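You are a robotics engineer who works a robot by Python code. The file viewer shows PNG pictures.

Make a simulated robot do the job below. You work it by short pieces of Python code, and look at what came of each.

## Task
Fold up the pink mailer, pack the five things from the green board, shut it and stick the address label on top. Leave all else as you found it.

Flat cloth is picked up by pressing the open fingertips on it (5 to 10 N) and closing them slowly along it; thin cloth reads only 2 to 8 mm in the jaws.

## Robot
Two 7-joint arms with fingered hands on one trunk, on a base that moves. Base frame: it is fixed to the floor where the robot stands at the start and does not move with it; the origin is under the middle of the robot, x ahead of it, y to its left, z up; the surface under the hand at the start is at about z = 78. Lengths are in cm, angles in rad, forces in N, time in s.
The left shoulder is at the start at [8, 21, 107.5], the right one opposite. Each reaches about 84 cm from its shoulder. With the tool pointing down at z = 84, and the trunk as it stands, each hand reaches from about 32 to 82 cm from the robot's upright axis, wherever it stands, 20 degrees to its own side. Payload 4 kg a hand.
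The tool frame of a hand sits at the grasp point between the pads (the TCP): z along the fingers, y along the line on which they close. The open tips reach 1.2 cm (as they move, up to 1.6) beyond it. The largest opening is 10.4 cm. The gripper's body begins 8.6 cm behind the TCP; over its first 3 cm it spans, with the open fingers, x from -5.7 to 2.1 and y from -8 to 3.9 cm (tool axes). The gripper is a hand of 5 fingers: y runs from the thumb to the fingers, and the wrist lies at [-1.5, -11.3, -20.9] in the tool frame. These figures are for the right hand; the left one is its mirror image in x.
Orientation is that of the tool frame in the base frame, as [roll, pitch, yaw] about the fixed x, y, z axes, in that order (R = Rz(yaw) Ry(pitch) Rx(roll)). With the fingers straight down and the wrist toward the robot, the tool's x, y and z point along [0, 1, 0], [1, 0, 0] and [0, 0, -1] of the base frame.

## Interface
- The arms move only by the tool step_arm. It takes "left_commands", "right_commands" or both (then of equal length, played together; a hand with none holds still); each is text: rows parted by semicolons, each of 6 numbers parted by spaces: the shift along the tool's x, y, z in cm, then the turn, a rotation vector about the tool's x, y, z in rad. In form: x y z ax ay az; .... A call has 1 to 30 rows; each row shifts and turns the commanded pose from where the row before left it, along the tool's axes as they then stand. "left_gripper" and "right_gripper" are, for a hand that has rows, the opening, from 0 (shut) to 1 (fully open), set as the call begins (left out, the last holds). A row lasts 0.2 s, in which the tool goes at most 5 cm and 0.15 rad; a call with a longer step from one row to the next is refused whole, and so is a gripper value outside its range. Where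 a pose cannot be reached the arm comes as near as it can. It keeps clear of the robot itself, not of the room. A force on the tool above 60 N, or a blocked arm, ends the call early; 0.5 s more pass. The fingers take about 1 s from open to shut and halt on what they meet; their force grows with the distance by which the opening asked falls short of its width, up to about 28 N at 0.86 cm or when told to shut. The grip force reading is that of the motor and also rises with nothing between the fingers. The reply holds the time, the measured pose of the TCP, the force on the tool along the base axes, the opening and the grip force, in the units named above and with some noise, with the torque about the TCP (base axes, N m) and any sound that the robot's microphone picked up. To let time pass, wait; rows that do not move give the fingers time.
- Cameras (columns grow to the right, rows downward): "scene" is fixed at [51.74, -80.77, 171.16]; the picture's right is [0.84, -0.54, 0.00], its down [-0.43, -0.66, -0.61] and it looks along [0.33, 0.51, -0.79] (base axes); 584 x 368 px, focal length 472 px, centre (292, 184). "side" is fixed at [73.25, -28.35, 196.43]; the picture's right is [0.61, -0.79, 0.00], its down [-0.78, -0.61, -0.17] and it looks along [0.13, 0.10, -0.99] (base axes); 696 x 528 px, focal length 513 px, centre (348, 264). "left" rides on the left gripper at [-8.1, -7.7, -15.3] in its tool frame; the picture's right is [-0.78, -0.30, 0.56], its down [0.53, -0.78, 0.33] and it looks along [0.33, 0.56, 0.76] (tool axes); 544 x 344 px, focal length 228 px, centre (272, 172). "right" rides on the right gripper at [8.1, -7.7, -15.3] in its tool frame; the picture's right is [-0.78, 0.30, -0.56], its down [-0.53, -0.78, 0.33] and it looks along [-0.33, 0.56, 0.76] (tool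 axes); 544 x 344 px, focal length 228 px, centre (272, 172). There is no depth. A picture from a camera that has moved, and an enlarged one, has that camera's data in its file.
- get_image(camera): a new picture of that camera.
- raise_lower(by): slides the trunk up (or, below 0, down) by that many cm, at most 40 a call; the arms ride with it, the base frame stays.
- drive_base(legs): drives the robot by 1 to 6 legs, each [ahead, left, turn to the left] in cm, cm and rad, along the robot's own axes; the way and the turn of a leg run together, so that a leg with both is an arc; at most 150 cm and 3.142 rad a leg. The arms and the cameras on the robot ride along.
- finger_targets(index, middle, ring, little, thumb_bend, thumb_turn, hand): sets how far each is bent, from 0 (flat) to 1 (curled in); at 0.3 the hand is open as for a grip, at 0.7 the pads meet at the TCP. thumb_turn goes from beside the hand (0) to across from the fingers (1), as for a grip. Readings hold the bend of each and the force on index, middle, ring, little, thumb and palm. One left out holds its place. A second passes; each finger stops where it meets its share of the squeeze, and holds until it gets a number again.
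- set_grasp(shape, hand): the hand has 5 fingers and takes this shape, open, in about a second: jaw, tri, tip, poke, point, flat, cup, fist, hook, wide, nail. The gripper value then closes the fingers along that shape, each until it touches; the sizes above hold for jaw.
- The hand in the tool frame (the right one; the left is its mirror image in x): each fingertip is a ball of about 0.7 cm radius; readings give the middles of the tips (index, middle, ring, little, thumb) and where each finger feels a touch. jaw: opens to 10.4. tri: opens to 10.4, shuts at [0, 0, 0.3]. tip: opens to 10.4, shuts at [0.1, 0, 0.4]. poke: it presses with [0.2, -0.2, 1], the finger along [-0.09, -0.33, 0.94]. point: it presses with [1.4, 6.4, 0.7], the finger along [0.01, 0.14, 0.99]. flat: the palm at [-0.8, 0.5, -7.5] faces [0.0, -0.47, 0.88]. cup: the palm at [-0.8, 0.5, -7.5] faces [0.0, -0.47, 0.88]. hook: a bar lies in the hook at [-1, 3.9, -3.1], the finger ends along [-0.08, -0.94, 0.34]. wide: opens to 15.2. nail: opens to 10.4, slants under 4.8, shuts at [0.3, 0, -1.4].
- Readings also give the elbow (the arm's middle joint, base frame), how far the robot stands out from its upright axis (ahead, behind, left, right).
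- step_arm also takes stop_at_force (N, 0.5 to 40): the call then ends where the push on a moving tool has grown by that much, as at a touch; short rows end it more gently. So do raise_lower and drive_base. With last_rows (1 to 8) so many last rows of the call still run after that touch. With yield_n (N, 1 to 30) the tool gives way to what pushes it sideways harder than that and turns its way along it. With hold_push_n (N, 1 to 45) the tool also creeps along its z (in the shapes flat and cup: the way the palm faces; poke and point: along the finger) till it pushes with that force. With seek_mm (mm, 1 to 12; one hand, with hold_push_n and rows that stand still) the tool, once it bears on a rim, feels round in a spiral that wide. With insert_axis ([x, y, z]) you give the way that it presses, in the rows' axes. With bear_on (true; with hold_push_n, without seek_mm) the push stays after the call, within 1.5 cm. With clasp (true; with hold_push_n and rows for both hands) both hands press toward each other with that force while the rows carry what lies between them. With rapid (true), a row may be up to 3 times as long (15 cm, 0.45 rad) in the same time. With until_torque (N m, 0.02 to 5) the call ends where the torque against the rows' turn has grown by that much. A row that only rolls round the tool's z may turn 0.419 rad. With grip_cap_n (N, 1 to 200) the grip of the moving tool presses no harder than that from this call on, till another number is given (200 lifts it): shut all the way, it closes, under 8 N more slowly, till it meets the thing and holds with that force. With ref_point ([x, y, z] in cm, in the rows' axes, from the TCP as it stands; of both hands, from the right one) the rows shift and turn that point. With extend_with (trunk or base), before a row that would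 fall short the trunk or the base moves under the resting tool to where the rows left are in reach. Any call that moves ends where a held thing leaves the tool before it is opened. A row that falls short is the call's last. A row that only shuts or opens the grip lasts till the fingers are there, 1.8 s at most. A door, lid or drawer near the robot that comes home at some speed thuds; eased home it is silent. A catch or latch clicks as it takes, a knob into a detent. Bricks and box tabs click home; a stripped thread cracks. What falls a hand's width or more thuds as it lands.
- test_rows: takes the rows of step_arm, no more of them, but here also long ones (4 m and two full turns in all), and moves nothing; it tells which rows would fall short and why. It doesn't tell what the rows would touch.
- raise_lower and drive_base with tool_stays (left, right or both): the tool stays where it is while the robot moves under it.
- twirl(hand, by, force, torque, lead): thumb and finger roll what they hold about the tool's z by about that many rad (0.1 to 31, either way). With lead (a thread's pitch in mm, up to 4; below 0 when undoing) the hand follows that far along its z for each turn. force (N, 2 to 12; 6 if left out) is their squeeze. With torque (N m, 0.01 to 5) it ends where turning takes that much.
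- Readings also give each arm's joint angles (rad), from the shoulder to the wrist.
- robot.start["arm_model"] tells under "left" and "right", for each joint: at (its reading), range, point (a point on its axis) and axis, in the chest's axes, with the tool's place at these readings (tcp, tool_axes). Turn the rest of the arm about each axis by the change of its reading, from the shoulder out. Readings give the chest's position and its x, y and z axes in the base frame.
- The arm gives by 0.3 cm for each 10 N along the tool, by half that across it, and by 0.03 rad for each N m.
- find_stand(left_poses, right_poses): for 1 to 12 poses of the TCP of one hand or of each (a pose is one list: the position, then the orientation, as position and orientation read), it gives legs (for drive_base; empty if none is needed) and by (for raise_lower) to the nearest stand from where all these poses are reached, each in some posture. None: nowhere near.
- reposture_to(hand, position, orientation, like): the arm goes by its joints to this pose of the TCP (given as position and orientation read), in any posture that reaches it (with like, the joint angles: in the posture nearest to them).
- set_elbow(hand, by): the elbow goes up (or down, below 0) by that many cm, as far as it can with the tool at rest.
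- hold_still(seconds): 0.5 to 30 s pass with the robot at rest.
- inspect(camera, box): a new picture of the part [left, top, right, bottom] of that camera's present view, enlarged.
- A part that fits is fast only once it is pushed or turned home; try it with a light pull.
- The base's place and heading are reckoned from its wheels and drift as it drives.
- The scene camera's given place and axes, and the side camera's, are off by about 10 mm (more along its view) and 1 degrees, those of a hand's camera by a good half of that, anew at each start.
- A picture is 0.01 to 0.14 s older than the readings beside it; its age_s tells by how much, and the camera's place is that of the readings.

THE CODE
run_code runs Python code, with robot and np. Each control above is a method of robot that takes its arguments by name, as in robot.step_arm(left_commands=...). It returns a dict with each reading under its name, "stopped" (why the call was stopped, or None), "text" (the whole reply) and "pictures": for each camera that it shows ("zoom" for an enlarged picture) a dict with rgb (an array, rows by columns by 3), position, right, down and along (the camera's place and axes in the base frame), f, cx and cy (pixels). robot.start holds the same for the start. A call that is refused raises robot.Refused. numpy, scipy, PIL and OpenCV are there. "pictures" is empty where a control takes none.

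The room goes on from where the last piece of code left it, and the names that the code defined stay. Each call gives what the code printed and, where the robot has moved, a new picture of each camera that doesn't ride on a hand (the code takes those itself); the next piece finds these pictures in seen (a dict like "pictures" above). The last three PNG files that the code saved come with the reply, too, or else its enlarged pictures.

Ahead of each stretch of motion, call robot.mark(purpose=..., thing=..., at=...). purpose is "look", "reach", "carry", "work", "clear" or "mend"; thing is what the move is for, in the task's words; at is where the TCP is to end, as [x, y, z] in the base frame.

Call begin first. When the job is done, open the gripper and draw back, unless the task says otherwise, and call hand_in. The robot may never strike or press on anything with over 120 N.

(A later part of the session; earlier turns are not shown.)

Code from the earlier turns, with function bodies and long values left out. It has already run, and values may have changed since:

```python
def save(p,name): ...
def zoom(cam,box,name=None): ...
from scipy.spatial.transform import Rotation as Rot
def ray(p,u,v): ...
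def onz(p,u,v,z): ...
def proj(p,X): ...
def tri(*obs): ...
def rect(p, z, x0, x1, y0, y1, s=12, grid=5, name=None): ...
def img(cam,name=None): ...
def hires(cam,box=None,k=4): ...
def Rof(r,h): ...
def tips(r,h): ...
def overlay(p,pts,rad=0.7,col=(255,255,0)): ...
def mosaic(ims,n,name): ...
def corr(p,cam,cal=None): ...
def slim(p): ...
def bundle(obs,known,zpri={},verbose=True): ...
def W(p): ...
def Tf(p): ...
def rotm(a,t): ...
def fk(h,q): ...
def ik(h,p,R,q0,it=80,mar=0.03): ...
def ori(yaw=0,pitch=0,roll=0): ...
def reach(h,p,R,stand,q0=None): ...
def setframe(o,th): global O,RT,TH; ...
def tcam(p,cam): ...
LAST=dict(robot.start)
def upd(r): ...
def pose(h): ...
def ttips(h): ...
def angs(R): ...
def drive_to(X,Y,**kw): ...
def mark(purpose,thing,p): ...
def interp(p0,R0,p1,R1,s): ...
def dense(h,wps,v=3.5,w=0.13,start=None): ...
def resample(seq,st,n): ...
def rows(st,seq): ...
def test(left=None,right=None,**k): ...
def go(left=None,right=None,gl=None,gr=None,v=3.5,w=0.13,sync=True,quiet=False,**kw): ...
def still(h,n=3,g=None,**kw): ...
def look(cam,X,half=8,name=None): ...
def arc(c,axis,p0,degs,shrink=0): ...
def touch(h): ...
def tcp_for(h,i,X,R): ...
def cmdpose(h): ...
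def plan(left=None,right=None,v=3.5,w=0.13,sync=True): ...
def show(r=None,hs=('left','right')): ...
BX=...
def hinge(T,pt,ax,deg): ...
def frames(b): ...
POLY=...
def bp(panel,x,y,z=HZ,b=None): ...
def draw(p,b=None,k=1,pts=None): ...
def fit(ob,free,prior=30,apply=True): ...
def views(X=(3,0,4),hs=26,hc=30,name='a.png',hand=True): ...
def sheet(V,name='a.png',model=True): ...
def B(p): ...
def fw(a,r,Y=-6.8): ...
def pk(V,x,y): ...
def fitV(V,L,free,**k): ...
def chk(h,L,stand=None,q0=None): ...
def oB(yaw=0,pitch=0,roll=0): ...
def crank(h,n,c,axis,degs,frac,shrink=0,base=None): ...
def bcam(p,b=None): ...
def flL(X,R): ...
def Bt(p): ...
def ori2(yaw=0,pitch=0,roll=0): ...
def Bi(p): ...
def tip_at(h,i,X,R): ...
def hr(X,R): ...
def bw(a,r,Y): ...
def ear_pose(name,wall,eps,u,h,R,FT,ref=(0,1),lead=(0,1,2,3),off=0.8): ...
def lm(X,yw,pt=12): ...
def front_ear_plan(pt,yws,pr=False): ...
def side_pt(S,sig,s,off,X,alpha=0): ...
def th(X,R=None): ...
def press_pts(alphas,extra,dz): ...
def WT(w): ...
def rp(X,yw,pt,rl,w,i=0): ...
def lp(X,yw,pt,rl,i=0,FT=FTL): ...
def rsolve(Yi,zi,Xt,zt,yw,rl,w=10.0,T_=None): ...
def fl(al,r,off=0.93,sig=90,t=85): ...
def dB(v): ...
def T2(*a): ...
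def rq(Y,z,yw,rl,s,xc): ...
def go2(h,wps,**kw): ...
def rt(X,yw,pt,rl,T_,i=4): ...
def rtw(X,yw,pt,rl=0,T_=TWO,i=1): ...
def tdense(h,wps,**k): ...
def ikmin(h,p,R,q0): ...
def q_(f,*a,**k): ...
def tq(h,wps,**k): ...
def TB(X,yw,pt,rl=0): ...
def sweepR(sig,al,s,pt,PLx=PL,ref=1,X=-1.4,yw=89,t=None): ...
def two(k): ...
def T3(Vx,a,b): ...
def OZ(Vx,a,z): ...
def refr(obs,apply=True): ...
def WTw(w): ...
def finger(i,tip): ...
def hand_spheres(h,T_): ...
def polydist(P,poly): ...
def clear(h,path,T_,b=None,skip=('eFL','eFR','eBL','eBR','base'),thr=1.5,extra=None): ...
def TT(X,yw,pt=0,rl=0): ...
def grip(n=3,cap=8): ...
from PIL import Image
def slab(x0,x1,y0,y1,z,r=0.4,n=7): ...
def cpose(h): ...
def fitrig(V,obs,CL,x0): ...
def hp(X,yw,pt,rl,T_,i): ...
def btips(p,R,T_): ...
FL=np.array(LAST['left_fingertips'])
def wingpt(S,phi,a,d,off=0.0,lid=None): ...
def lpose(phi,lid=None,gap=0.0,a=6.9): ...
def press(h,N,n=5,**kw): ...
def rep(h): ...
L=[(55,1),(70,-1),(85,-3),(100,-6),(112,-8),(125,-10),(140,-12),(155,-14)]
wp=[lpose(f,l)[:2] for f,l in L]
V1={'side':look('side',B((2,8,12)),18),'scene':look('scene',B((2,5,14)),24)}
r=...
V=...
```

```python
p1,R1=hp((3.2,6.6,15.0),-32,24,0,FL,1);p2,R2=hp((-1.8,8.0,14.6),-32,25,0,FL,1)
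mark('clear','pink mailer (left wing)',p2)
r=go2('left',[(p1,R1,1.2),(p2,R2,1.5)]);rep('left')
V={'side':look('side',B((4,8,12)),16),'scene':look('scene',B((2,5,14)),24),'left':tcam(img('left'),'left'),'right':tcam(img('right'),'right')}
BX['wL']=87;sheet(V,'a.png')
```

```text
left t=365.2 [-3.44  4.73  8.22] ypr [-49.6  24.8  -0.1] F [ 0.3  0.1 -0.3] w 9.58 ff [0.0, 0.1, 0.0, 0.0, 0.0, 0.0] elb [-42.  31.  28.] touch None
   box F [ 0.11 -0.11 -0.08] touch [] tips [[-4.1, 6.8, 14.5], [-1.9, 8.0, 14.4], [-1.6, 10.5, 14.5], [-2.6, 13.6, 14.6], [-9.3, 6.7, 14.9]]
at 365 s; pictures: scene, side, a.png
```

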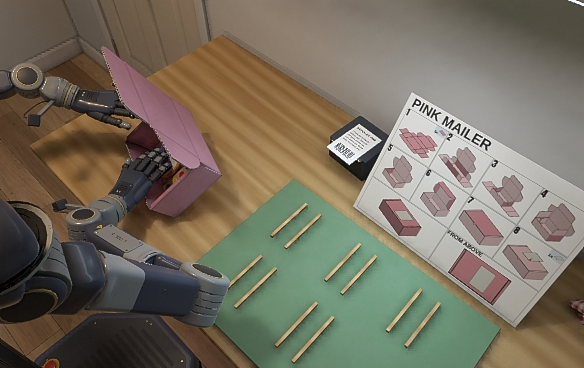

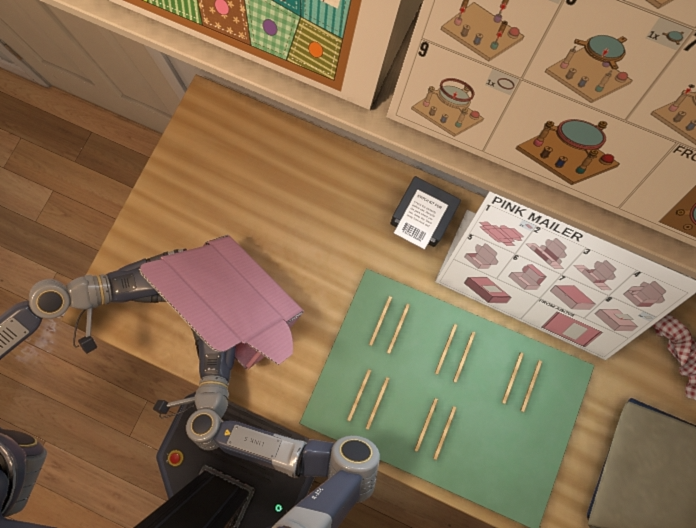

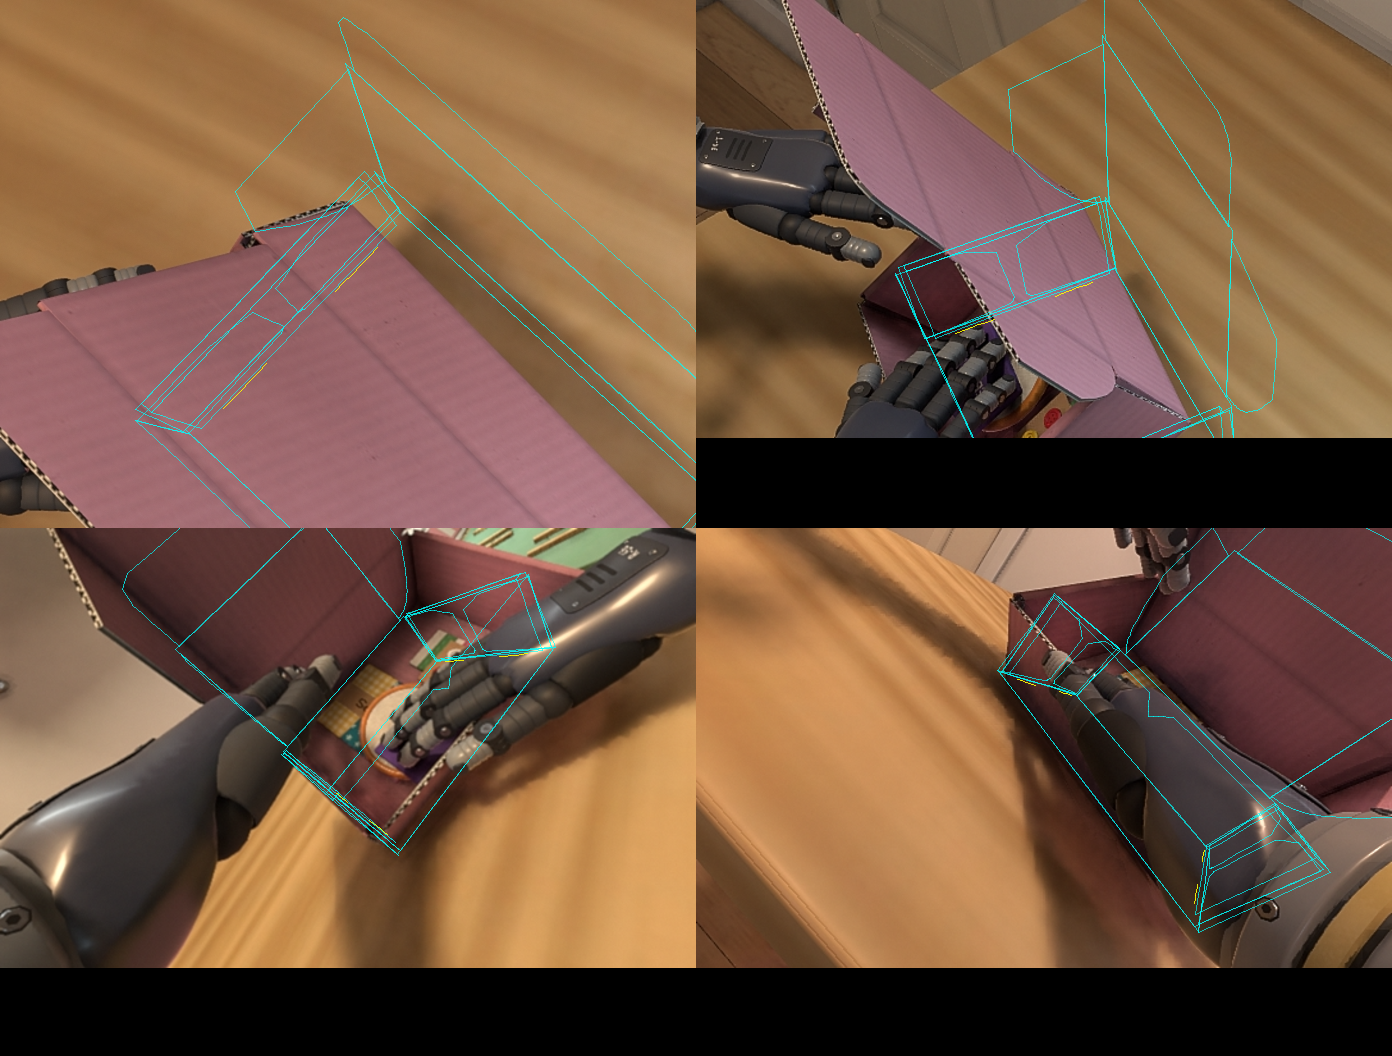

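```python
print(r['text'])
show(None);rep('right')
V={'side':look('side',B((-4,0,10)),24),'scene':look('scene',B((-4,0,12)),28),'left':tcam(img('left'),'left'),'right':tcam(img('right'),'right')}
sheet(V,'a.png',model=False)
```

```text
time: 365.2
left_position: [62.01, 9.98, 86.22]
left_orientation: [2.709, 0.002, 0.928]
left_ft_force: [0.3, 0.2, -0.3]
left_wrist_torque: [0.0, -0.04, 0.02]
left_width: 9.58
left_gripper_force: 0.1
left_shape: flat
left_bend: [0.0, 0.0, 0.0, 0.01, 0.32, 0.0]
left_finger forces: [0.0, 0.1, 0.0, 0.0, 0.0, 0.0]
left_fingertips: [[-1.18, 9.52, -2.5], [1.03, 10.57, -1.89], [3.3, 9.66, -2.43], [5.48, 7.47, -3.61], [-3.94, 5.73, -4.66]]
left_joint angles: [1.66, 1.138, -1.948, 1.861, 1.997, -0.572, -1.145]
left_elbow: [18.54, 27.32, 105.53]
right_position: [59.25, -1.66, 77.06]
right_orientation: [2.655, 0.004, 2.233]
right_ft_force: [-3.5, -0.4, 9.0]
right_still pressing with: 18
right_wrist_torque: [-0.05, -0.37, 0.03]
right_width: 9.59
right_gripper_force: 0.0
right_shape: flat
right_bend: [0.05, 0.0, 0.0, 0.0, 0.32, 0.0]
right_finger forces: [2.6, 0.0, 2.0, 0.8, 1.2, 3.4]
right_fingertips: [[1.17, 9.11, -1.93], [-1.01, 10.64, -2.03], [-3.3, 9.81, -2.58], [-5.52, 7.59, -3.71], [4.06, 5.68, -4.85]]
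right_touch: [[1.24, 4.33, -5.83], -, [-3.47, 9.93, -2.05], [-5.68, 7.64, -3.24], [3.71, 6.13, -4.64]]
right_joint angles: [0.304, 0.653, -2.058, 1.693, -0.588, -1.25, 1.625]
right_elbow: [56.92, -42.1, 94.23]
left joints allow a turn about the tool's z of: [2.967, -0.349]
trunk travel left (down, up): [-54.9, 29.1]
robot x, y, heading: [25.6, -20.23, 0.227]
stands out: [50.9, 27.0, 55.5, 34.4]
chest position: [25.72, -20.16, 117.42]
chest axes: [[0.9743, 0.2254, -0.0003], [-0.2254, 0.9743, -0.0009], [0.0001, 0.0009, 1.0]]
left t=365.2 [-3.44  4.73  8.22] ypr [-49.6  24.8  -0.1] F [ 0.3  0.1 -0.3] w 9.58 ff [0.0, 0.1, 0.0, 0.0, 0.0, 0.0] elb [-42.  31.  28.] touch None
right t=365.2 [-8.72 -6.01 -0.94] ypr [25.2 27.9 -0.3] F [-3.5  0.4  9. ] w 9.59 ff [2.6, 0.0, 2.0, 0.8, 1.2, 3.4] elb [-20. -45.  16.] touch [(0, array([-8.26, -4.39,  6.23])), (2, array([-0.18, -5.81,  5.53])), (3, array([-1.58, -8.91,  5.52])), (4, array([-7.37, -1.25,  6.01]))]
   box F [ 0.46 -0.39  7.54] touch [(0, [-11.8, 1.6, 6.2]), (2, [-3.7, 2.7, 5.5]), (3, [-4.1, -0.6, 5.5]), (4, [-11.9, 4.9, 6.0])] tips [[-7.3, 5.7, 5.0], [-4.9, 5.0, 5.8], [-4.0, 2.6, 5.9], [-4.4, -0.7, 5.9], [-12.5, 4.8, 6.0]]
at 365 s; pictures: a.png
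```

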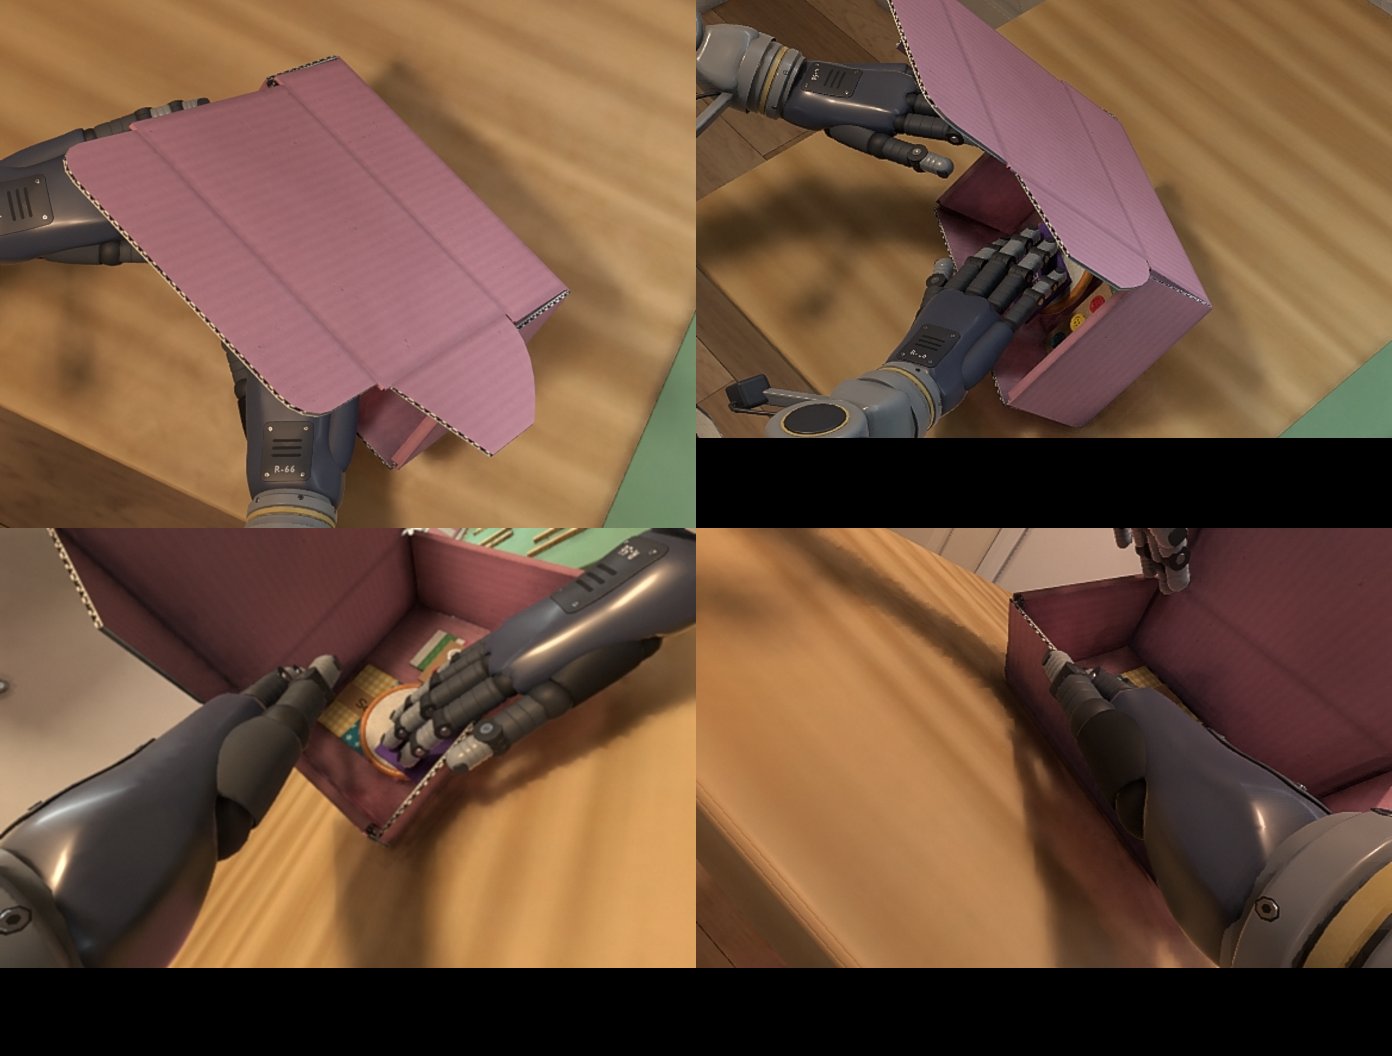

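```python
BX0=dict(BX)
BX.update(pit=-35,z=4.4,x=BX['x']-1.3,y=BX['y']+0.4)
fitV(V,[(338,56,'base',7.7,11.9,0),(571,293,'base',7.7,-11.9,0),(393,467,'front',-15.35,-11.55),(492,455,'wR',27.3,-17.52),(1211,307,'base',7.7,-11.9,0),(1083,428,'base',-7.7,-11.9,0),(1003,403,'front',-15.35,-11.55),(938,206,'front',-15.35,11.55),(1064,252,'wR',27.3,-17.52),(101,627,'wL',27.3,17.52),(900,44,'wL',27.3,17.52)],['x','y','z','yaw','pit','lid','wL'])
sheet(V,'a.png')
BXt=dict(BX);print(B((-7.7,11.9,0)),B((-7.7,-11.9,0)))
e0=B((-7.7,0,0))
for tau in (BXt['pit'],-28,-20,-12,-6,0):
    b=dict(BXt);b['pit']=tau;Rr=Rot.from_euler('xyz',[0,tau,b['yaw']],degrees=True).as_matrix();o=e0+Rr@[7.7,0,0];b.update(x=o[0],y=o[1],z=o[2])
    print(round(tau),clear('left',[pose('left')],FL,b=b,thr=2))
BXu=b;print(BXu)
```

```text
{'x': 1.78, 'y': -9.61, 'z': 4.37, 'yaw': -21.22, 'pit': -35.29, 'lid': -4.43, 'wL': 76.97} res(mm) [2.6 0.9 2.3 1.1 2.8 0.8 1.2 0.4 4.6 1.3 1.3]
[ 0.23  3.75 -0.08] [ -8.38 -18.43  -0.08]
-35 {'sL': (0.9, 'ring3', 0), 'tL': (0.5, 'ring3', 0), 'uL': (0.5, 'ring3', 0), 'wL': (0.2, 'ring2', 0)}
-28 {'tL': (1.9, 'ring3', 0), 'uL': (1.9, 'ring3', 0), 'wL': (0.8, 'ring3', 0)}
-20 {'wL': (1.5, 'ring3', 0)}
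-12 {}
-6 {}
0 {}
{'x': np.float64(3.102844469332224), 'y': np.float64(-10.126041920628202), 'yaw': -21.21554017540151, 'aF': 86.41001063426826, 'aB': 86.9566889446346, 'eFL': 90, 'eFR': 90, 'eBL': 90, 'eBR': 90, 'sL': 90, 'sR': 90, 'tL': 90, 'tR': 90, 'uL': 90, 'uR': 90, 'lid': -4.430919928149344, 'wL': 76.9694068775852, 'wR': 0, 'flap': 0, 'z': np.float64(-0.07771967282035508), 'pit': 0, 'rol': 0}
at 365 s; pictures: a.png
```

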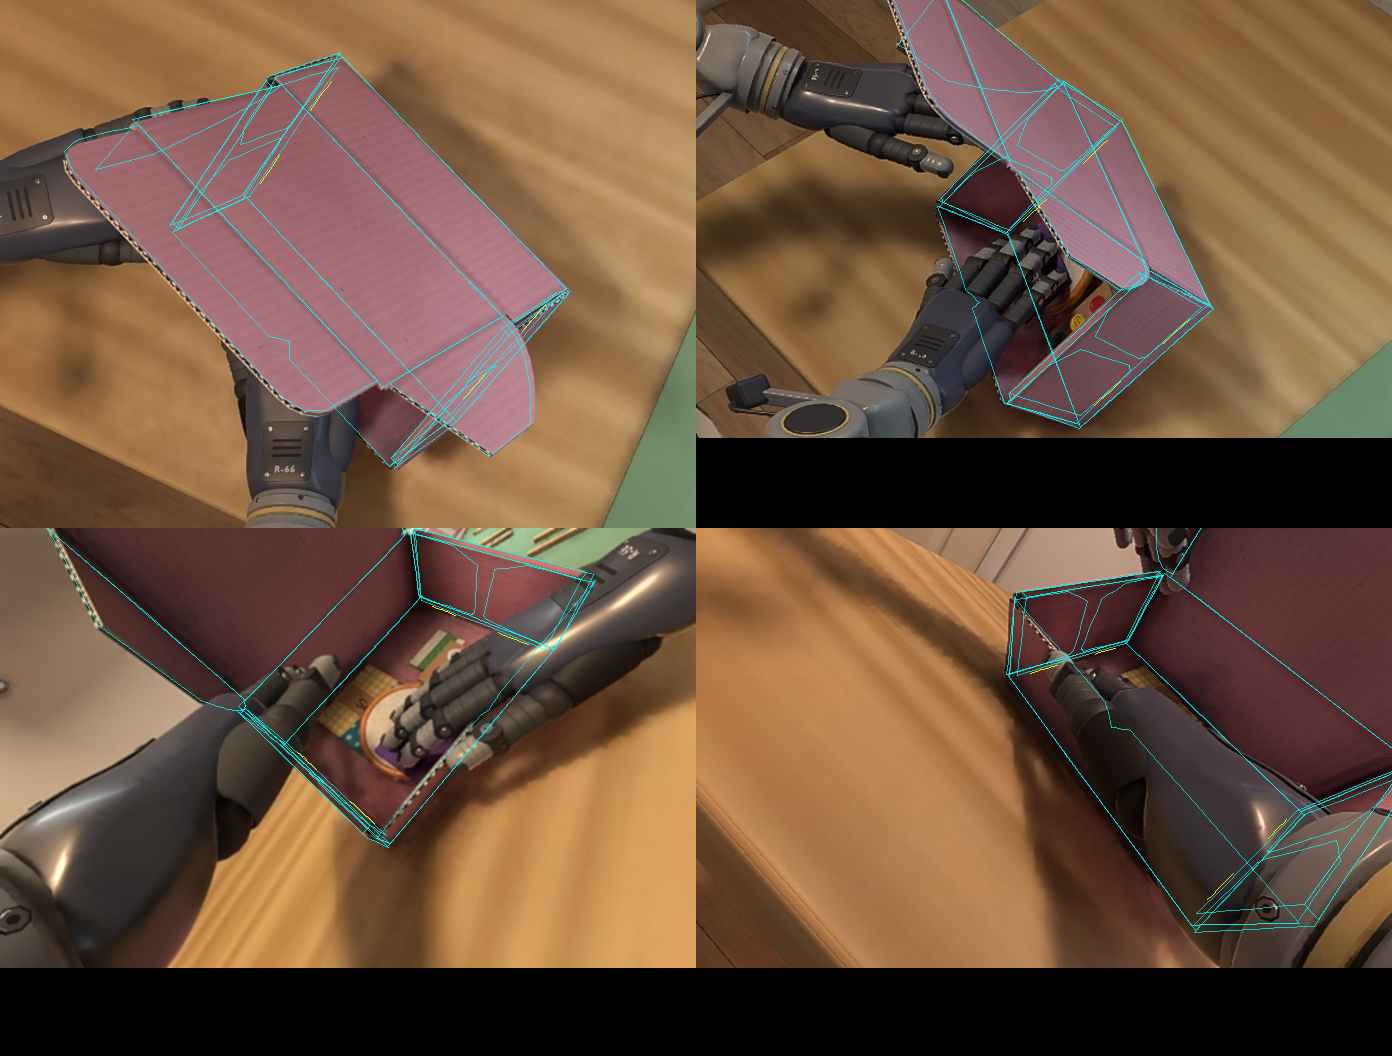

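```python
BX.update(BXu);BX['z']=0
P,R=pose('right');FRn=np.array(LAST['right_fingertips']);t0=P+R@FRn[1];yw=angs(R)[0]
def at(dz,pt,dx=0):
    Rr=ori2(yw,pt,0);return (t0+[0,0,dz]+dB((dx,0,0))-Rr@FRn[1],Rr)
wp=[(*at(0.6,24,0.3),0.35),(*at(1.2,16,0.5),0.4),(*at(1.8,10,0.5),0.4),(*at(3.0,9,0.5),0.4)]
print(tq('right',wp,w=0.04))
mark('mend','pink mailer (let it rock back)',wp[-1][0])
r=go2('right',wp,w=0.04);rep('right')
V={'side':look('side',B((0,0,8)),20),'scene':look('scene',B((0,0,12)),26),'left':tcam(img('left'),'left'),'right':tcam(img('right'),'right')}
sheet(V,'a.png')
```

```text
(20, 'every row is in reach')
right t=369.6 [-9.64 -7.02  4.88] ypr [24.8  8.4  0.1] F [-0.5 -0.1 -0.3] w 0.0 ff [0.1, 0.1, 0.0, 0.1, 0.0, 0.0] elb [-18. -44.  18.] touch None
   box F [ 0.49 -0.36  7.54] touch [] tips [[-7.4, 5.8, 8.8], [-5.2, 4.9, 8.4], [-4.2, 2.6, 8.5], [-4.2, -0.5, 9.5], [-12.5, 4.7, 10.4]]
at 370 s; pictures: scene, side, a.png
```

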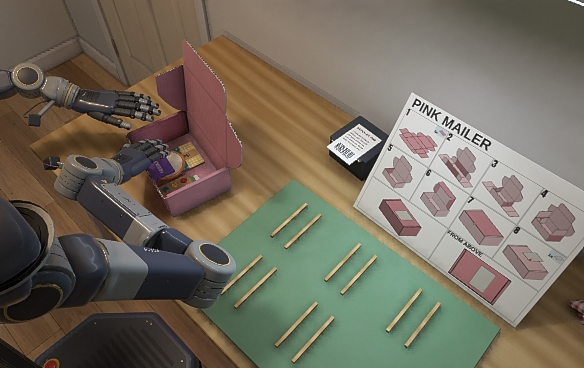

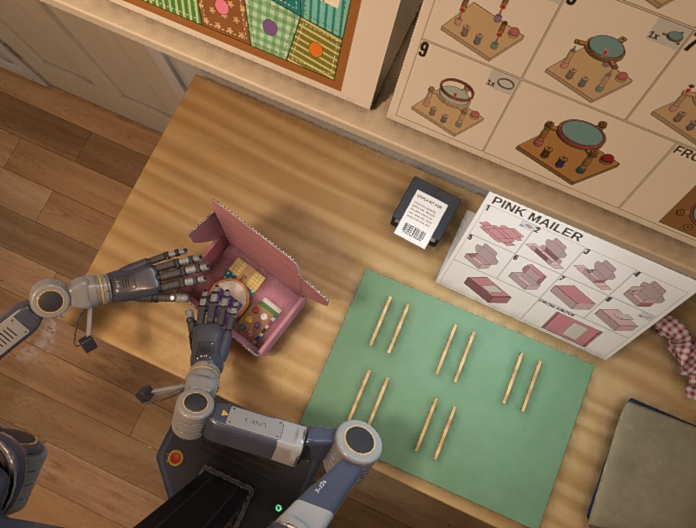

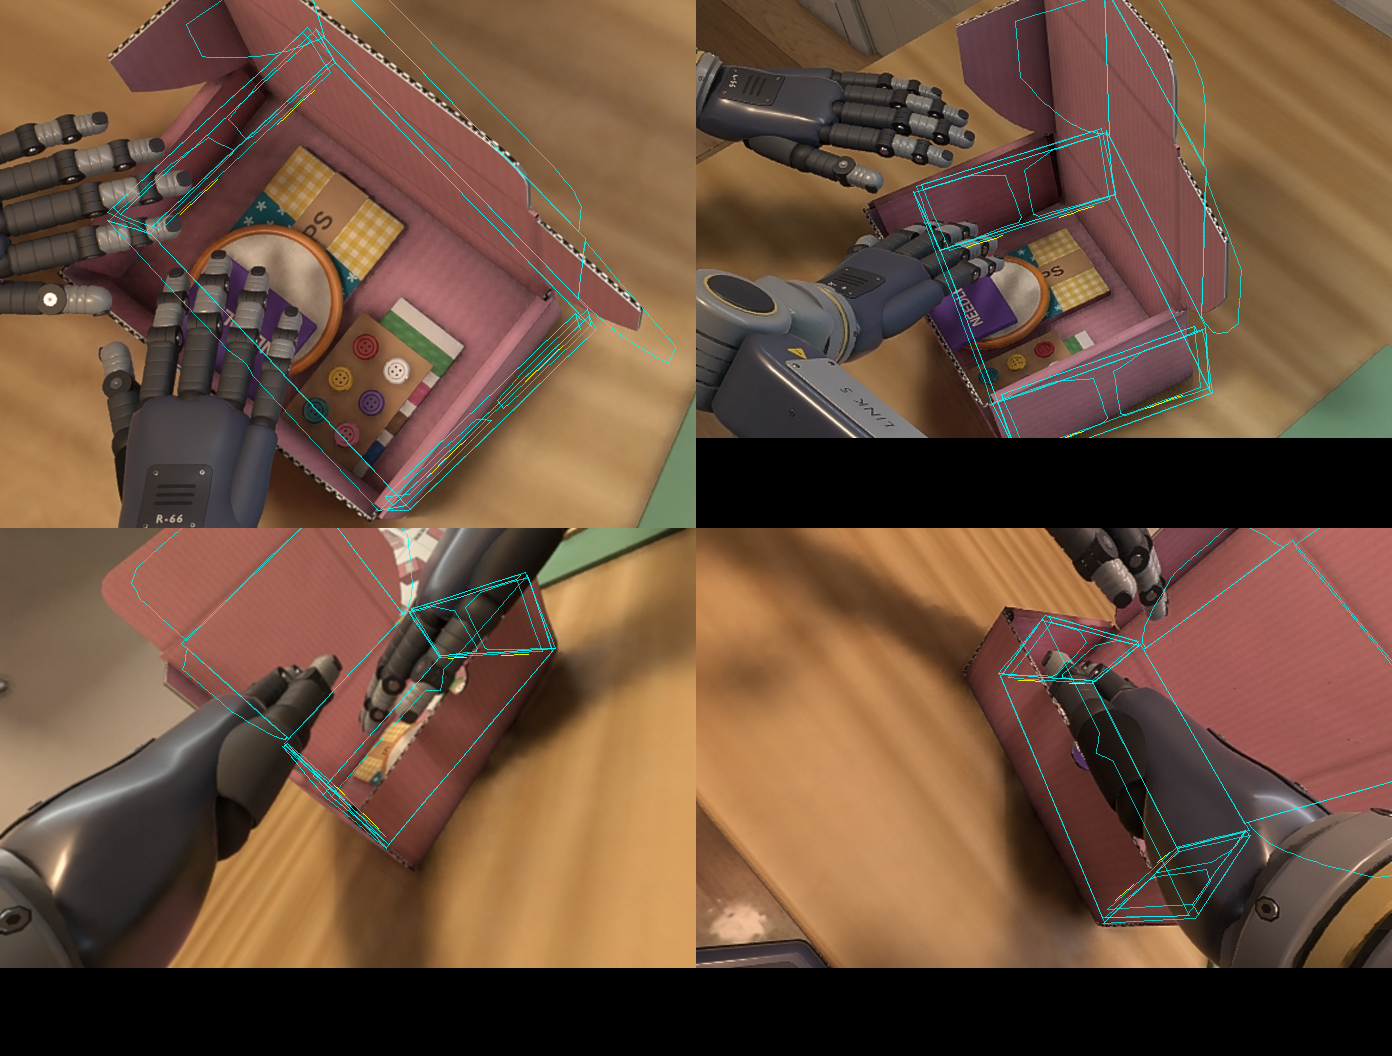

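```python
BX.update(yaw=-14,x=0.9,y=-9.3)
fitV(V,[(60,272,'front',-15.35,11.55),(372,518,'front',-15.35,-11.55),(643,309,'wR',27.3,-17.52),(109,56,'wL',27.3,17.52),(867,207,'front',-15.35,11.55),(985,404,'front',-15.35,-11.55),(1227,240,'wR',27.3,-17.52),(957,25,'wL',27.3,17.52),(1005,608,'front',-15.35,11.55),(964,671,'base',-7.7,11.9,0),(1103,924,'base',-7.7,-11.9,0),(415,868,'base',-7.7,11.9,0)],['x','y','yaw','lid','wL','aF'])
V2={'side':look('side',B((-1,0,2)),14),'scene':look('scene',B((-2,0,3)),14)}
sheet(V2,'a.png');
for k_,p in V2.items(): Image.fromarray(p['rgb']).resize((1392,int(1392*p['rgb'].shape[0]/p['rgb'].shape[1])),Image.LANCZOS).save(k_+'_z.png')
```

```text
{'x': 1.49, 'y': -8.34, 'yaw': -12.98, 'lid': -3.77, 'wL': 75.26, 'aF': 85.47} res(mm) [1.1 0.4 0.9 0.8 1.1 0.5 2.2 0.3 2.1 2.7 2.6 5. ]
at 370 s; pictures: a.png, side_z.png, scene_z.png
```

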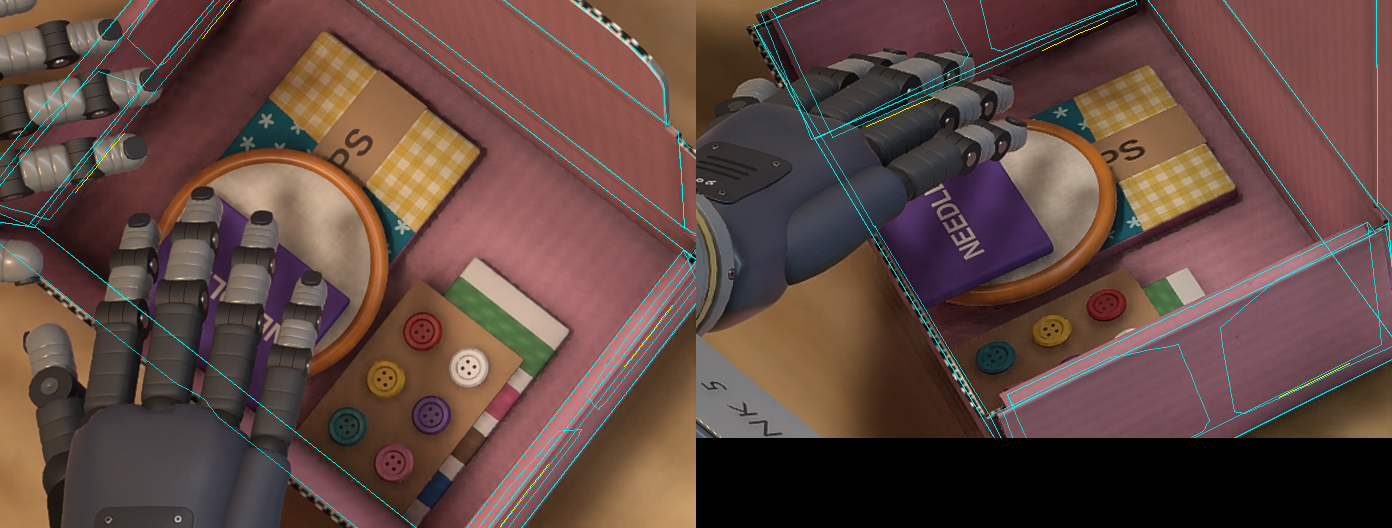

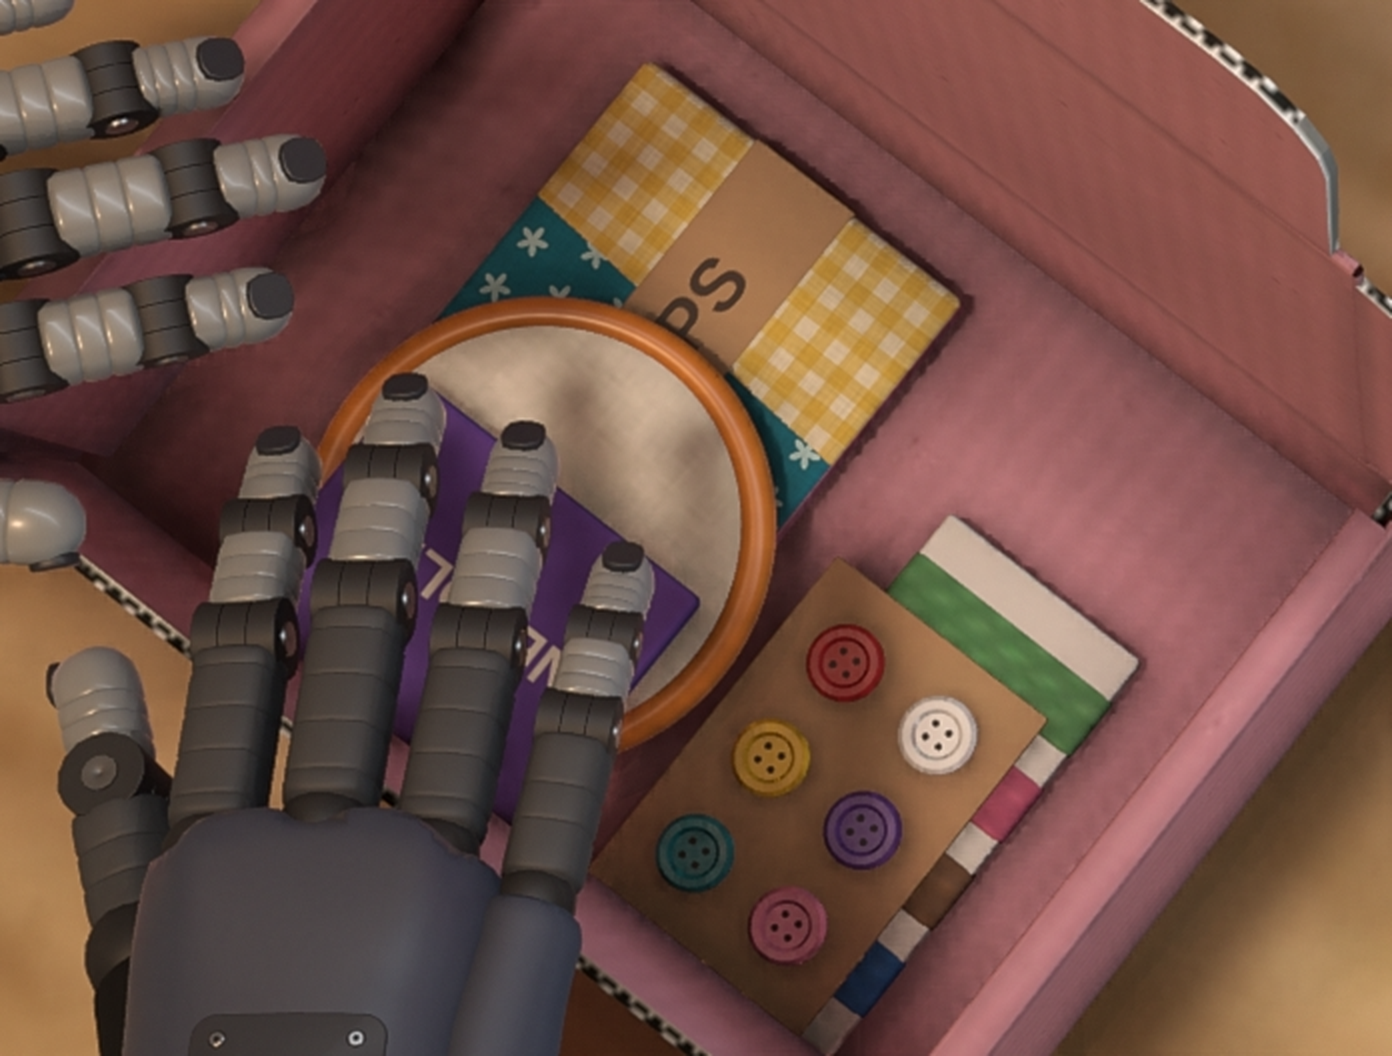

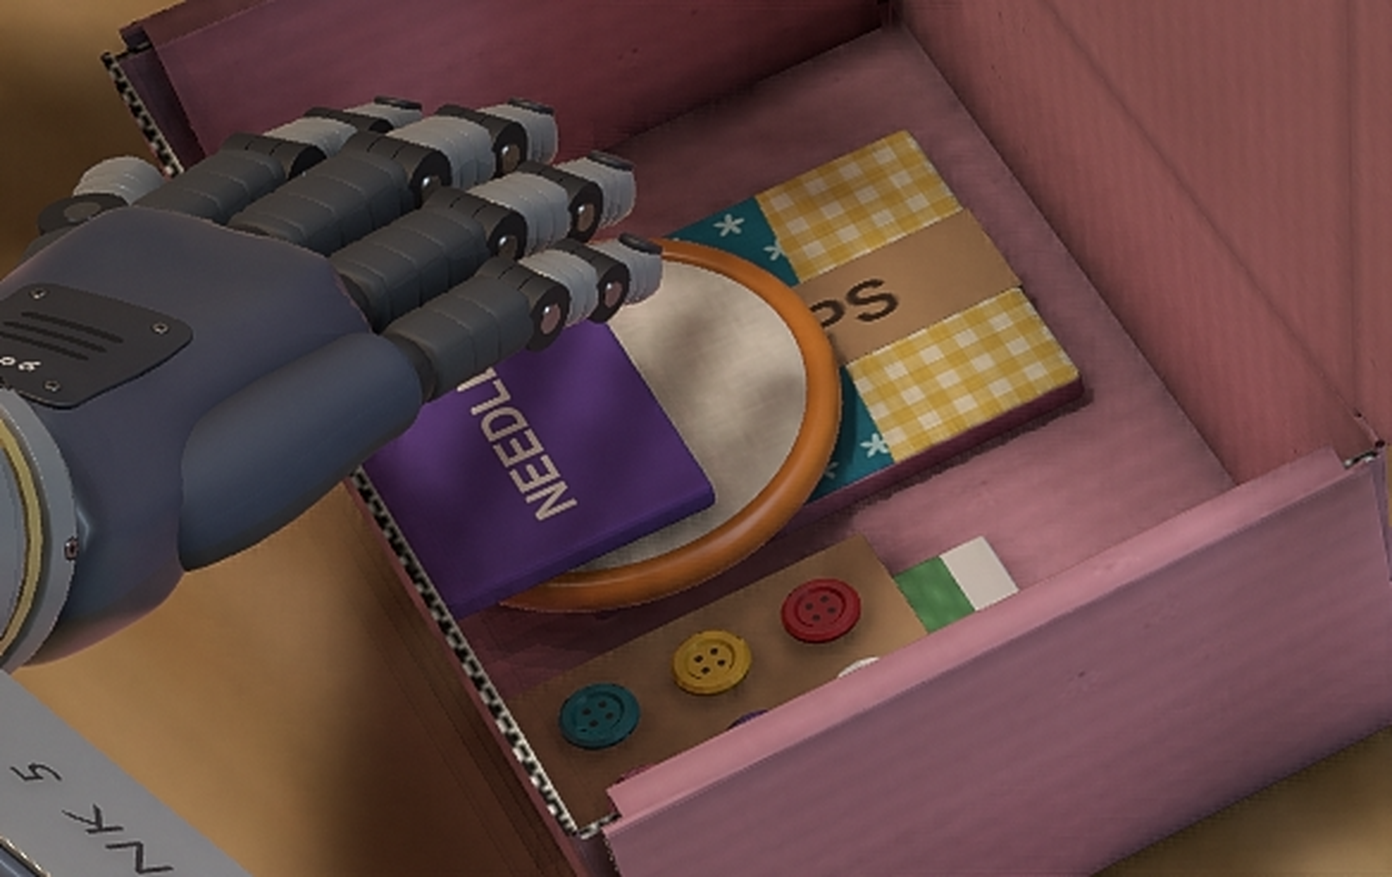

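```python
ps,pc=V2['side'],V2['scene'];ks=ps['rgb'].shape[1]/1392;kc=pc['rgb'].shape[1]/1392
def o_(p,k,uv,z): return Bi(onz(p,uv[0]*k,uv[1]*k,z)).round(2)
def t_(a,b):
    X,e=tri((ps,a[0]*ks,a[1]*ks),(pc,b[0]*kc,b[1]*kc));return Bi(X).round(2),round(max(e),1)
print('pack',t_((648,63),(906,130)),t_((958,299),(1078,372)))
print('needles back right',t_((697,597),(712,487)),'front right',o_(pc,kc,(452,598),2.5))
print('buttons',t_((839,559),(864,533)),t_((846,661),(820,607)),t_((695,852),(599,713)),o_(ps,ks,(1046,718),0.85),o_(ps,ks,(590,870),0.85),o_(ps,ks,(803,1035),0.85))
print('floss',t_((951,515),(981,537)),o_(ps,ks,(1139,660),0.72))
H=np.array([o_(ps,ks,uv,1.5)[:2] for uv in((555,297),(776,520),(700,350),(330,425),(700,700),(630,748))])
A=np.c_[2*H,np.ones(len(H))];s=np.linalg.lstsq(A,(H**2).sum(1),rcond=None)[0];print('hoop',s[:2],np.sqrt(s[2]+s[0]**2+s[1]**2))
print(Bi(ttips('right')).round(1),Bi(ttips('left')).round(1))
```

```text
pack (array([5.79, 7.14, 1.02]), 0.1) (array([ 5.81, -1.04,  1.03]), 0.5)
needles back right (array([-2.09, -1.  ,  2.53]), 0.6) front right [-7.6  -0.75  2.5 ]
buttons (array([ 0.22, -2.48,  1.01]), 0.3) (array([-1.34, -3.92,  1.22]), 0.9) (array([-6.15, -3.93,  1.2 ]), 0.5) [ 0.24 -7.81  0.85] [-7.72 -2.41  0.85] [-7.67 -7.91  0.85]
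floss (array([ 2.26, -3.65,  0.72]), 0.7) [ 2.29 -8.55  0.72]
hoop [-3.03  2.63] 4.822904228921235
[[-4.6  5.5  8.8]
 [-2.4  4.2  8.4]
 [-1.8  1.8  8.5]
 [-2.2 -1.2  9.5]
 [-9.7  5.1 10.4]] [[-2.3  6.1 14.3]
 [-0.   7.1 14.2]
 [ 0.5  9.6 14.3]
 [-0.2 12.8 14.5]
 [-7.5  6.5 14.7]]
at 370 s; pictures: none, as the robot has not moved
```

```python
FL=np.array(LAST['left_fingertips']);FR=np.array(LAST['right_fingertips'])
def wingphi(h,pose_,T_,th,phi0=75,S='L'):
    Sp,N=hand_spheres(h,T_);X=pose_[0]+Sp[:,:3]@pose_[1].T
    b=dict(BX);b['aB']=89;b['lid']=91-th
    last=None
    for phi in np.arange(170,phi0-1,-1.0):   # swing out from inside until it touches
        b['w'+S]=phi;F=frames(b)['w'+S];d=polydist((X-F[:3,3])@F[:3,:3],POLY['w'+S])-Sp[:,3]
        if d.min()<0: last=N[int(d.argmin())];break
    F=frames(b)['lid'];dl=(polydist((X-F[:3,3])@F[:3,:3],POLY['lid'])-Sp[:,3]).min()
    F=frames(b)['flap'];df=(polydist((X-F[:3,3])@F[:3,:3],POLY['flap'])-Sp[:,3]).min()
    return int(phi),last,round(float(min(dl,df)),1)
for yw in(-55,-70,-85):
  for sl in(42,50):
    ps_=hp((2.0,2.7,2.65),yw,28-sl,0,FL,1)
    c=clear('left',[ps_],FL,thr=2);c.pop('wL',None)
    print(yw,sl,c);print('   ',[(th,)+wingphi('left',ps_,FL,th) for th in(97,85,75,68,60,55,50,45,40)])
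    chk('left',[('in',*ps_)])
```

```text
-55 42 {'front': (1.9, 'thenar', 0), 'sL': (0.8, 'little1', 0), 'tL': (0.3, 'little1', 0), 'uL': (0.3, 'little1', 0)}
    [(97, 75, None, 3.7), (85, 84, 'palm', 3.7), (75, 103, 'palm', 3.7), (68, 109, 'palm', 3.7), (60, 117, 'little1', 2.5), (55, 121, 'little2', 1.6), (50, 127, 'ring1', 0.7), (45, 132, 'ring1', 0.1), (40, 138, 'ring1', -0.2)]
left in err 0.0 margin 0.75 elb [-26.  28.  25.] wr [-2.  9. 26.] [ 1.01  1.06 -1.57  1.61  1.3  -1.26 -0.63]
-55 50 {'sL': (1.9, 'little1', 0), 'tL': (1.4, 'little1', 0), 'uL': (1.4, 'little1', 0)}
    [(97, 75, None, 3.3), (85, 111, 'palm', 3.3), (75, 117, 'palm', 3.3), (68, 124, 'little1', 1.3), (60, 131, 'little2', -0.7), (55, 170, 'wrist', -1.5), (50, 170, 'wrist', -1.9), (45, 170, 'palm', -2.1), (40, 170, 'palm', -2.1)]
left in err 0.0 margin 0.69 elb [-22.  27.  28.] wr [-0.  6. 29.] [ 0.89  1.19 -1.61  1.6   1.31 -1.31 -0.49]
-70 42 {'back': (1.8, 'little3', 0), 'sL': (0.7, 'little1', 0), 'tL': (0.3, 'little1', 0), 'uL': (0.3, 'little1', 0)}
    [(97, 94, 'palm', 2.5), (85, 104, 'palm', 2.5), (75, 118, 'little1', 2.5), (68, 127, 'little1', 2.3), (60, 133, 'little1', 1.5), (55, 137, 'little2', 0.9), (50, 141, 'little2', 0.4), (45, 170, 'palm', -0.1), (40, 170, 'palm', -0.6)]
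left in err 0.0 margin 0.69 elb [-23.  27.  26.] wr [ 2. 10. 26.] [ 0.9   1.11 -1.52  1.42  1.44 -1.32 -0.98]
-70 50 {'back': (1.7, 'little3', 0), 'tL': (1.5, 'little1', 0), 'uL': (1.5, 'little1', 0)}
    [(97, 114, 'palm', 2.1), (85, 127, 'little1', 2.1), (75, 137, 'little1', 1.8), (68, 143, 'little1', 0.3), (60, 170, 'wrist', -0.8), (55, 170, 'wrist', -1.4), (50, 170, 'palm', -1.3), (45, 170, 'palm', -1.9), (40, 170, 'palm', -1.8)]
left in err 0.0 margin 0.65 elb [-20.  26.  29.] wr [ 3.  7. 29.] [ 0.82  1.21 -1.57  1.45  1.41 -1.35 -0.84]
-85 42 {'back': (0.9, 'little3', 0), 'lid': (1.5, 'little2', 0), 'sL': (0.6, 'thenar', 0), 'tL': (0.4, 'thenar', 0), 'uL': (0.4, 'thenar', 0)}
    [(97, 129, 'little1', 1.2), (85, 143, 'little1', 1.2), (75, 149, 'little1', 0.7), (68, 154, 'little1', 0.2), (60, 170, 'palm', -0.4), (55, 170, 'palm', -0.8), (50, 170, 'palm', -1.2), (45, 170, 'palm', -1.6), (40, 170, 'palm', -1.7)]
left in err 0.0 margin 0.61 elb [-19.  25.  27.] wr [ 7. 10. 26.] [ 0.77  1.16 -1.48  1.22  1.54 -1.4  -1.31]
-85 50 {'back': (0.9, 'little3', 0), 'lid': (1.3, 'little2', 0), 'tL': (1.8, 'thenar', 0), 'uL': (1.8, 'thenar', 0)}
    [(97, 147, 'little1', 1.0), (85, 156, 'little1', 1.0), (75, 170, 'palm', -0.0), (68, 170, 'palm', -0.9), (60, 170, 'palm', -1.7), (55, 170, 'palm', -1.9), (50, 170, 'palm', -2.0), (45, 170, 'palm', -2.0), (40, 170, 'palm', -1.8)]
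left in err 0.0 margin 0.60 elb [-18.  25.  30.] wr [ 6.  7. 29.] [ 0.72  1.24 -1.54  1.29  1.49 -1.4  -1.17]
at 370 s; pictures: none, as the robot has not moved
```

```python
def wingc(pose_,th,T_=None):
    T_=FL if T_ is None else T_
    Sp,N=hand_spheres('left',T_);X=pose_[0]+Sp[:,:3]@pose_[1].T
    b=dict(BX);b['aB']=88;b['lid']=92-th
    def dist(phi,dz=0):
        b['wL']=phi;F=frames(b)['wL'];return polydist((X-F[:3,3])@F[:3,:3],POLY['wL'])-Sp[:,3]
    for phi in np.arange(170,74,-1.0):
        d=dist(phi)
        if d.min()<0:
            j=int(d.argmin());g=(dist(phi+1)[j]-dist(phi-1)[j])/np.radians(2)
            return int(phi),N[j],round(float(g),1)
    return None
for X0,yw,sl in((-0.6,-85,42),(-0.6,-92,42),(0.6,-82,42),(1.6,-74,41),(1.6,-78,41),(1.6,-78,39),(1.6,-74,39)):
    ps_=hp((X0,2.7,2.65),yw,28-sl,0,FL,1);c=clear('left',[ps_],FL,thr=1.5);c.pop('wL',None)
    print(X0,yw,sl,c,[(th,wingc(ps_,th),wingphi('left',ps_,FL,th)[2]) for th in(97,80,65,57,52)])
for yw,pt in((72,-36),(60,-32),(45,-22)):
    ps_=hp((1.3,-5.9,1.5),yw,pt,0,FR,1);p2_=hp((2.9,-5.9,1.5),yw,pt,0,FR,1)
    print(yw,pt,clear('right',[ps_,p2_],FR,thr=2),btips(*ps_,FR).round(1).tolist());chk('right',[('r',*ps_)])
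```

```text
-0.6 -85 42 {'front': (1.4, 'thumb', 0), 'sL': (0.6, 'thenar', 0), 'tL': (0.4, 'thenar', 0), 'uL': (0.4, 'thenar', 0)} [(97, (86, 'palm', 2.5), 3.8), (80, (107, 'palm', 5.4), 3.6), (65, (123, 'little1', 4.0), 2.1), (57, (131, 'little1', 3.9), 1.2), (52, (134, 'little1', 4.5), 0.6)]
-0.6 -92 42 {'sL': (0.4, 'thenar', 0), 'tL': (0.3, 'thumb', 0), 'uL': (0.3, 'thumb', 0)} [(97, (106, 'palm', 3.7), 3.2), (80, (118, 'little1', 2.6), 2.5), (65, (133, 'little1', 3.8), 1.0), (57, (139, 'little1', 3.5), 0.2), (52, (170, 'palm', -0.0), -0.3)]
0.6 -82 42 {'sL': (0.6, 'thenar', 0), 'tL': (0.4, 'thenar', 0), 'uL': (0.4, 'thenar', 0)} [(97, (99, 'palm', 3.2), 2.8), (80, (113, 'little1', 3.0), 2.8), (65, (130, 'little1', 2.4), 1.5), (57, (137, 'little1', 3.8), 0.7), (52, (140, 'little1', 3.9), 0.2)]
1.6 -74 41 {'sL': (0.6, 'little1', 0), 'tL': (0.2, 'little1', 0), 'uL': (0.2, 'little1', 0)} [(97, (91, 'palm', 2.0), 2.6), (80, (106, 'little1', 2.6), 2.6), (65, (128, 'little1', 2.8), 1.9), (57, (134, 'little1', 3.7), 1.2), (52, (138, 'little2', 3.4), 0.6)]
1.6 -78 41 {'sL': (0.6, 'thenar', 0), 'tL': (0.3, 'little1', 0), 'uL': (0.3, 'little1', 0)} [(97, (100, 'palm', 3.7), 2.2), (80, (118, 'little1', 1.9), 2.2), (65, (135, 'little1', 2.9), 1.4), (57, (140, 'little1', 3.4), 0.7), (52, (143, 'little2', 3.1), 0.2)]
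1.6 -78 39 {'sL': (0.2, 'thenar', 0), 'tL': (-0.0, 'thenar', 0), 'uL': (-0.0, 'thenar', 0)} [(97, (94, 'palm', 3.0), 2.3), (80, (109, 'little1', 2.8), 2.3), (65, (130, 'little1', 2.5), 1.6), (57, (136, 'little1', 3.3), 0.9), (52, (139, 'little2', 2.9), 0.5)]
1.6 -74 39 {'sL': (0.2, 'little1', 0), 'tL': (-0.1, 'little1', 0), 'uL': (-0.1, 'little1', 0)} [(97, None, 2.7), (80, (101, 'palm', 5.1), 2.7), (65, (123, 'little1', 2.3), 2.2), (57, (130, 'little1', 3.5), 1.5), (52, (134, 'little2', 3.1), 1.0)]
72 -36 {'back': (0.4, 'little3', 1), 'sR': (0.5, 'little1', 0), 'tR': (-0.1, 'little1', 1), 'uR': (-0.1, 'little1', 1), 'lid': (1.2, 'little2', 1), 'wR': (1.4, 'little2', 1)} [[-1.0, -5.6, 2.4], [1.3, -5.9, 1.5], [3.3, -7.2, 2.3], [5.1, -8.7, 4.5], [-4.3, -6.6, 6.6]]
right r err 0.0 margin 0.57 elb [-11. -49.  33.] wr [ -2. -20.  30.] [ 0.32  1.34 -1.68  1.49  1.35 -1.43  0.16]
60 -32 {'sR': (-0.3, 'little1', 1), 'tR': (-1.0, 'little1', 0), 'uR': (-1.0, 'little1', 0), 'back': (1.1, 'little3', 1)} [[-0.9, -5.2, 2.4], [1.3, -5.9, 1.5], [3.0, -7.6, 2.2], [4.3, -9.6, 4.4], [-4.5, -5.7, 6.4]]
right r err 0.0 margin 0.61 elb [-12. -50.  32.] wr [ -4. -21.  29.] [ 0.37  1.3  -1.68  1.6   1.26 -1.39  0.44]
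45 -22 {'front': (1.2, 'thenar', 0), 'sR': (-1.0, 'little2', 1), 'tR': (-0.9, 'ring1', 0), 'uR': (-0.9, 'little2', 0)} [[-0.7, -4.7, 2.3], [1.3, -5.9, 1.5], [2.4, -8.1, 2.1], [2.9, -10.6, 4.0], [-4.8, -4.8, 5.9]]
right r err 0.0 margin 0.66 elb [-14. -52.  28.] wr [-10. -22.  27.] [ 0.46  1.15 -1.71  1.78  0.94 -1.35  0.83]
at 370 s; pictures: none, as the robot has not moved
```

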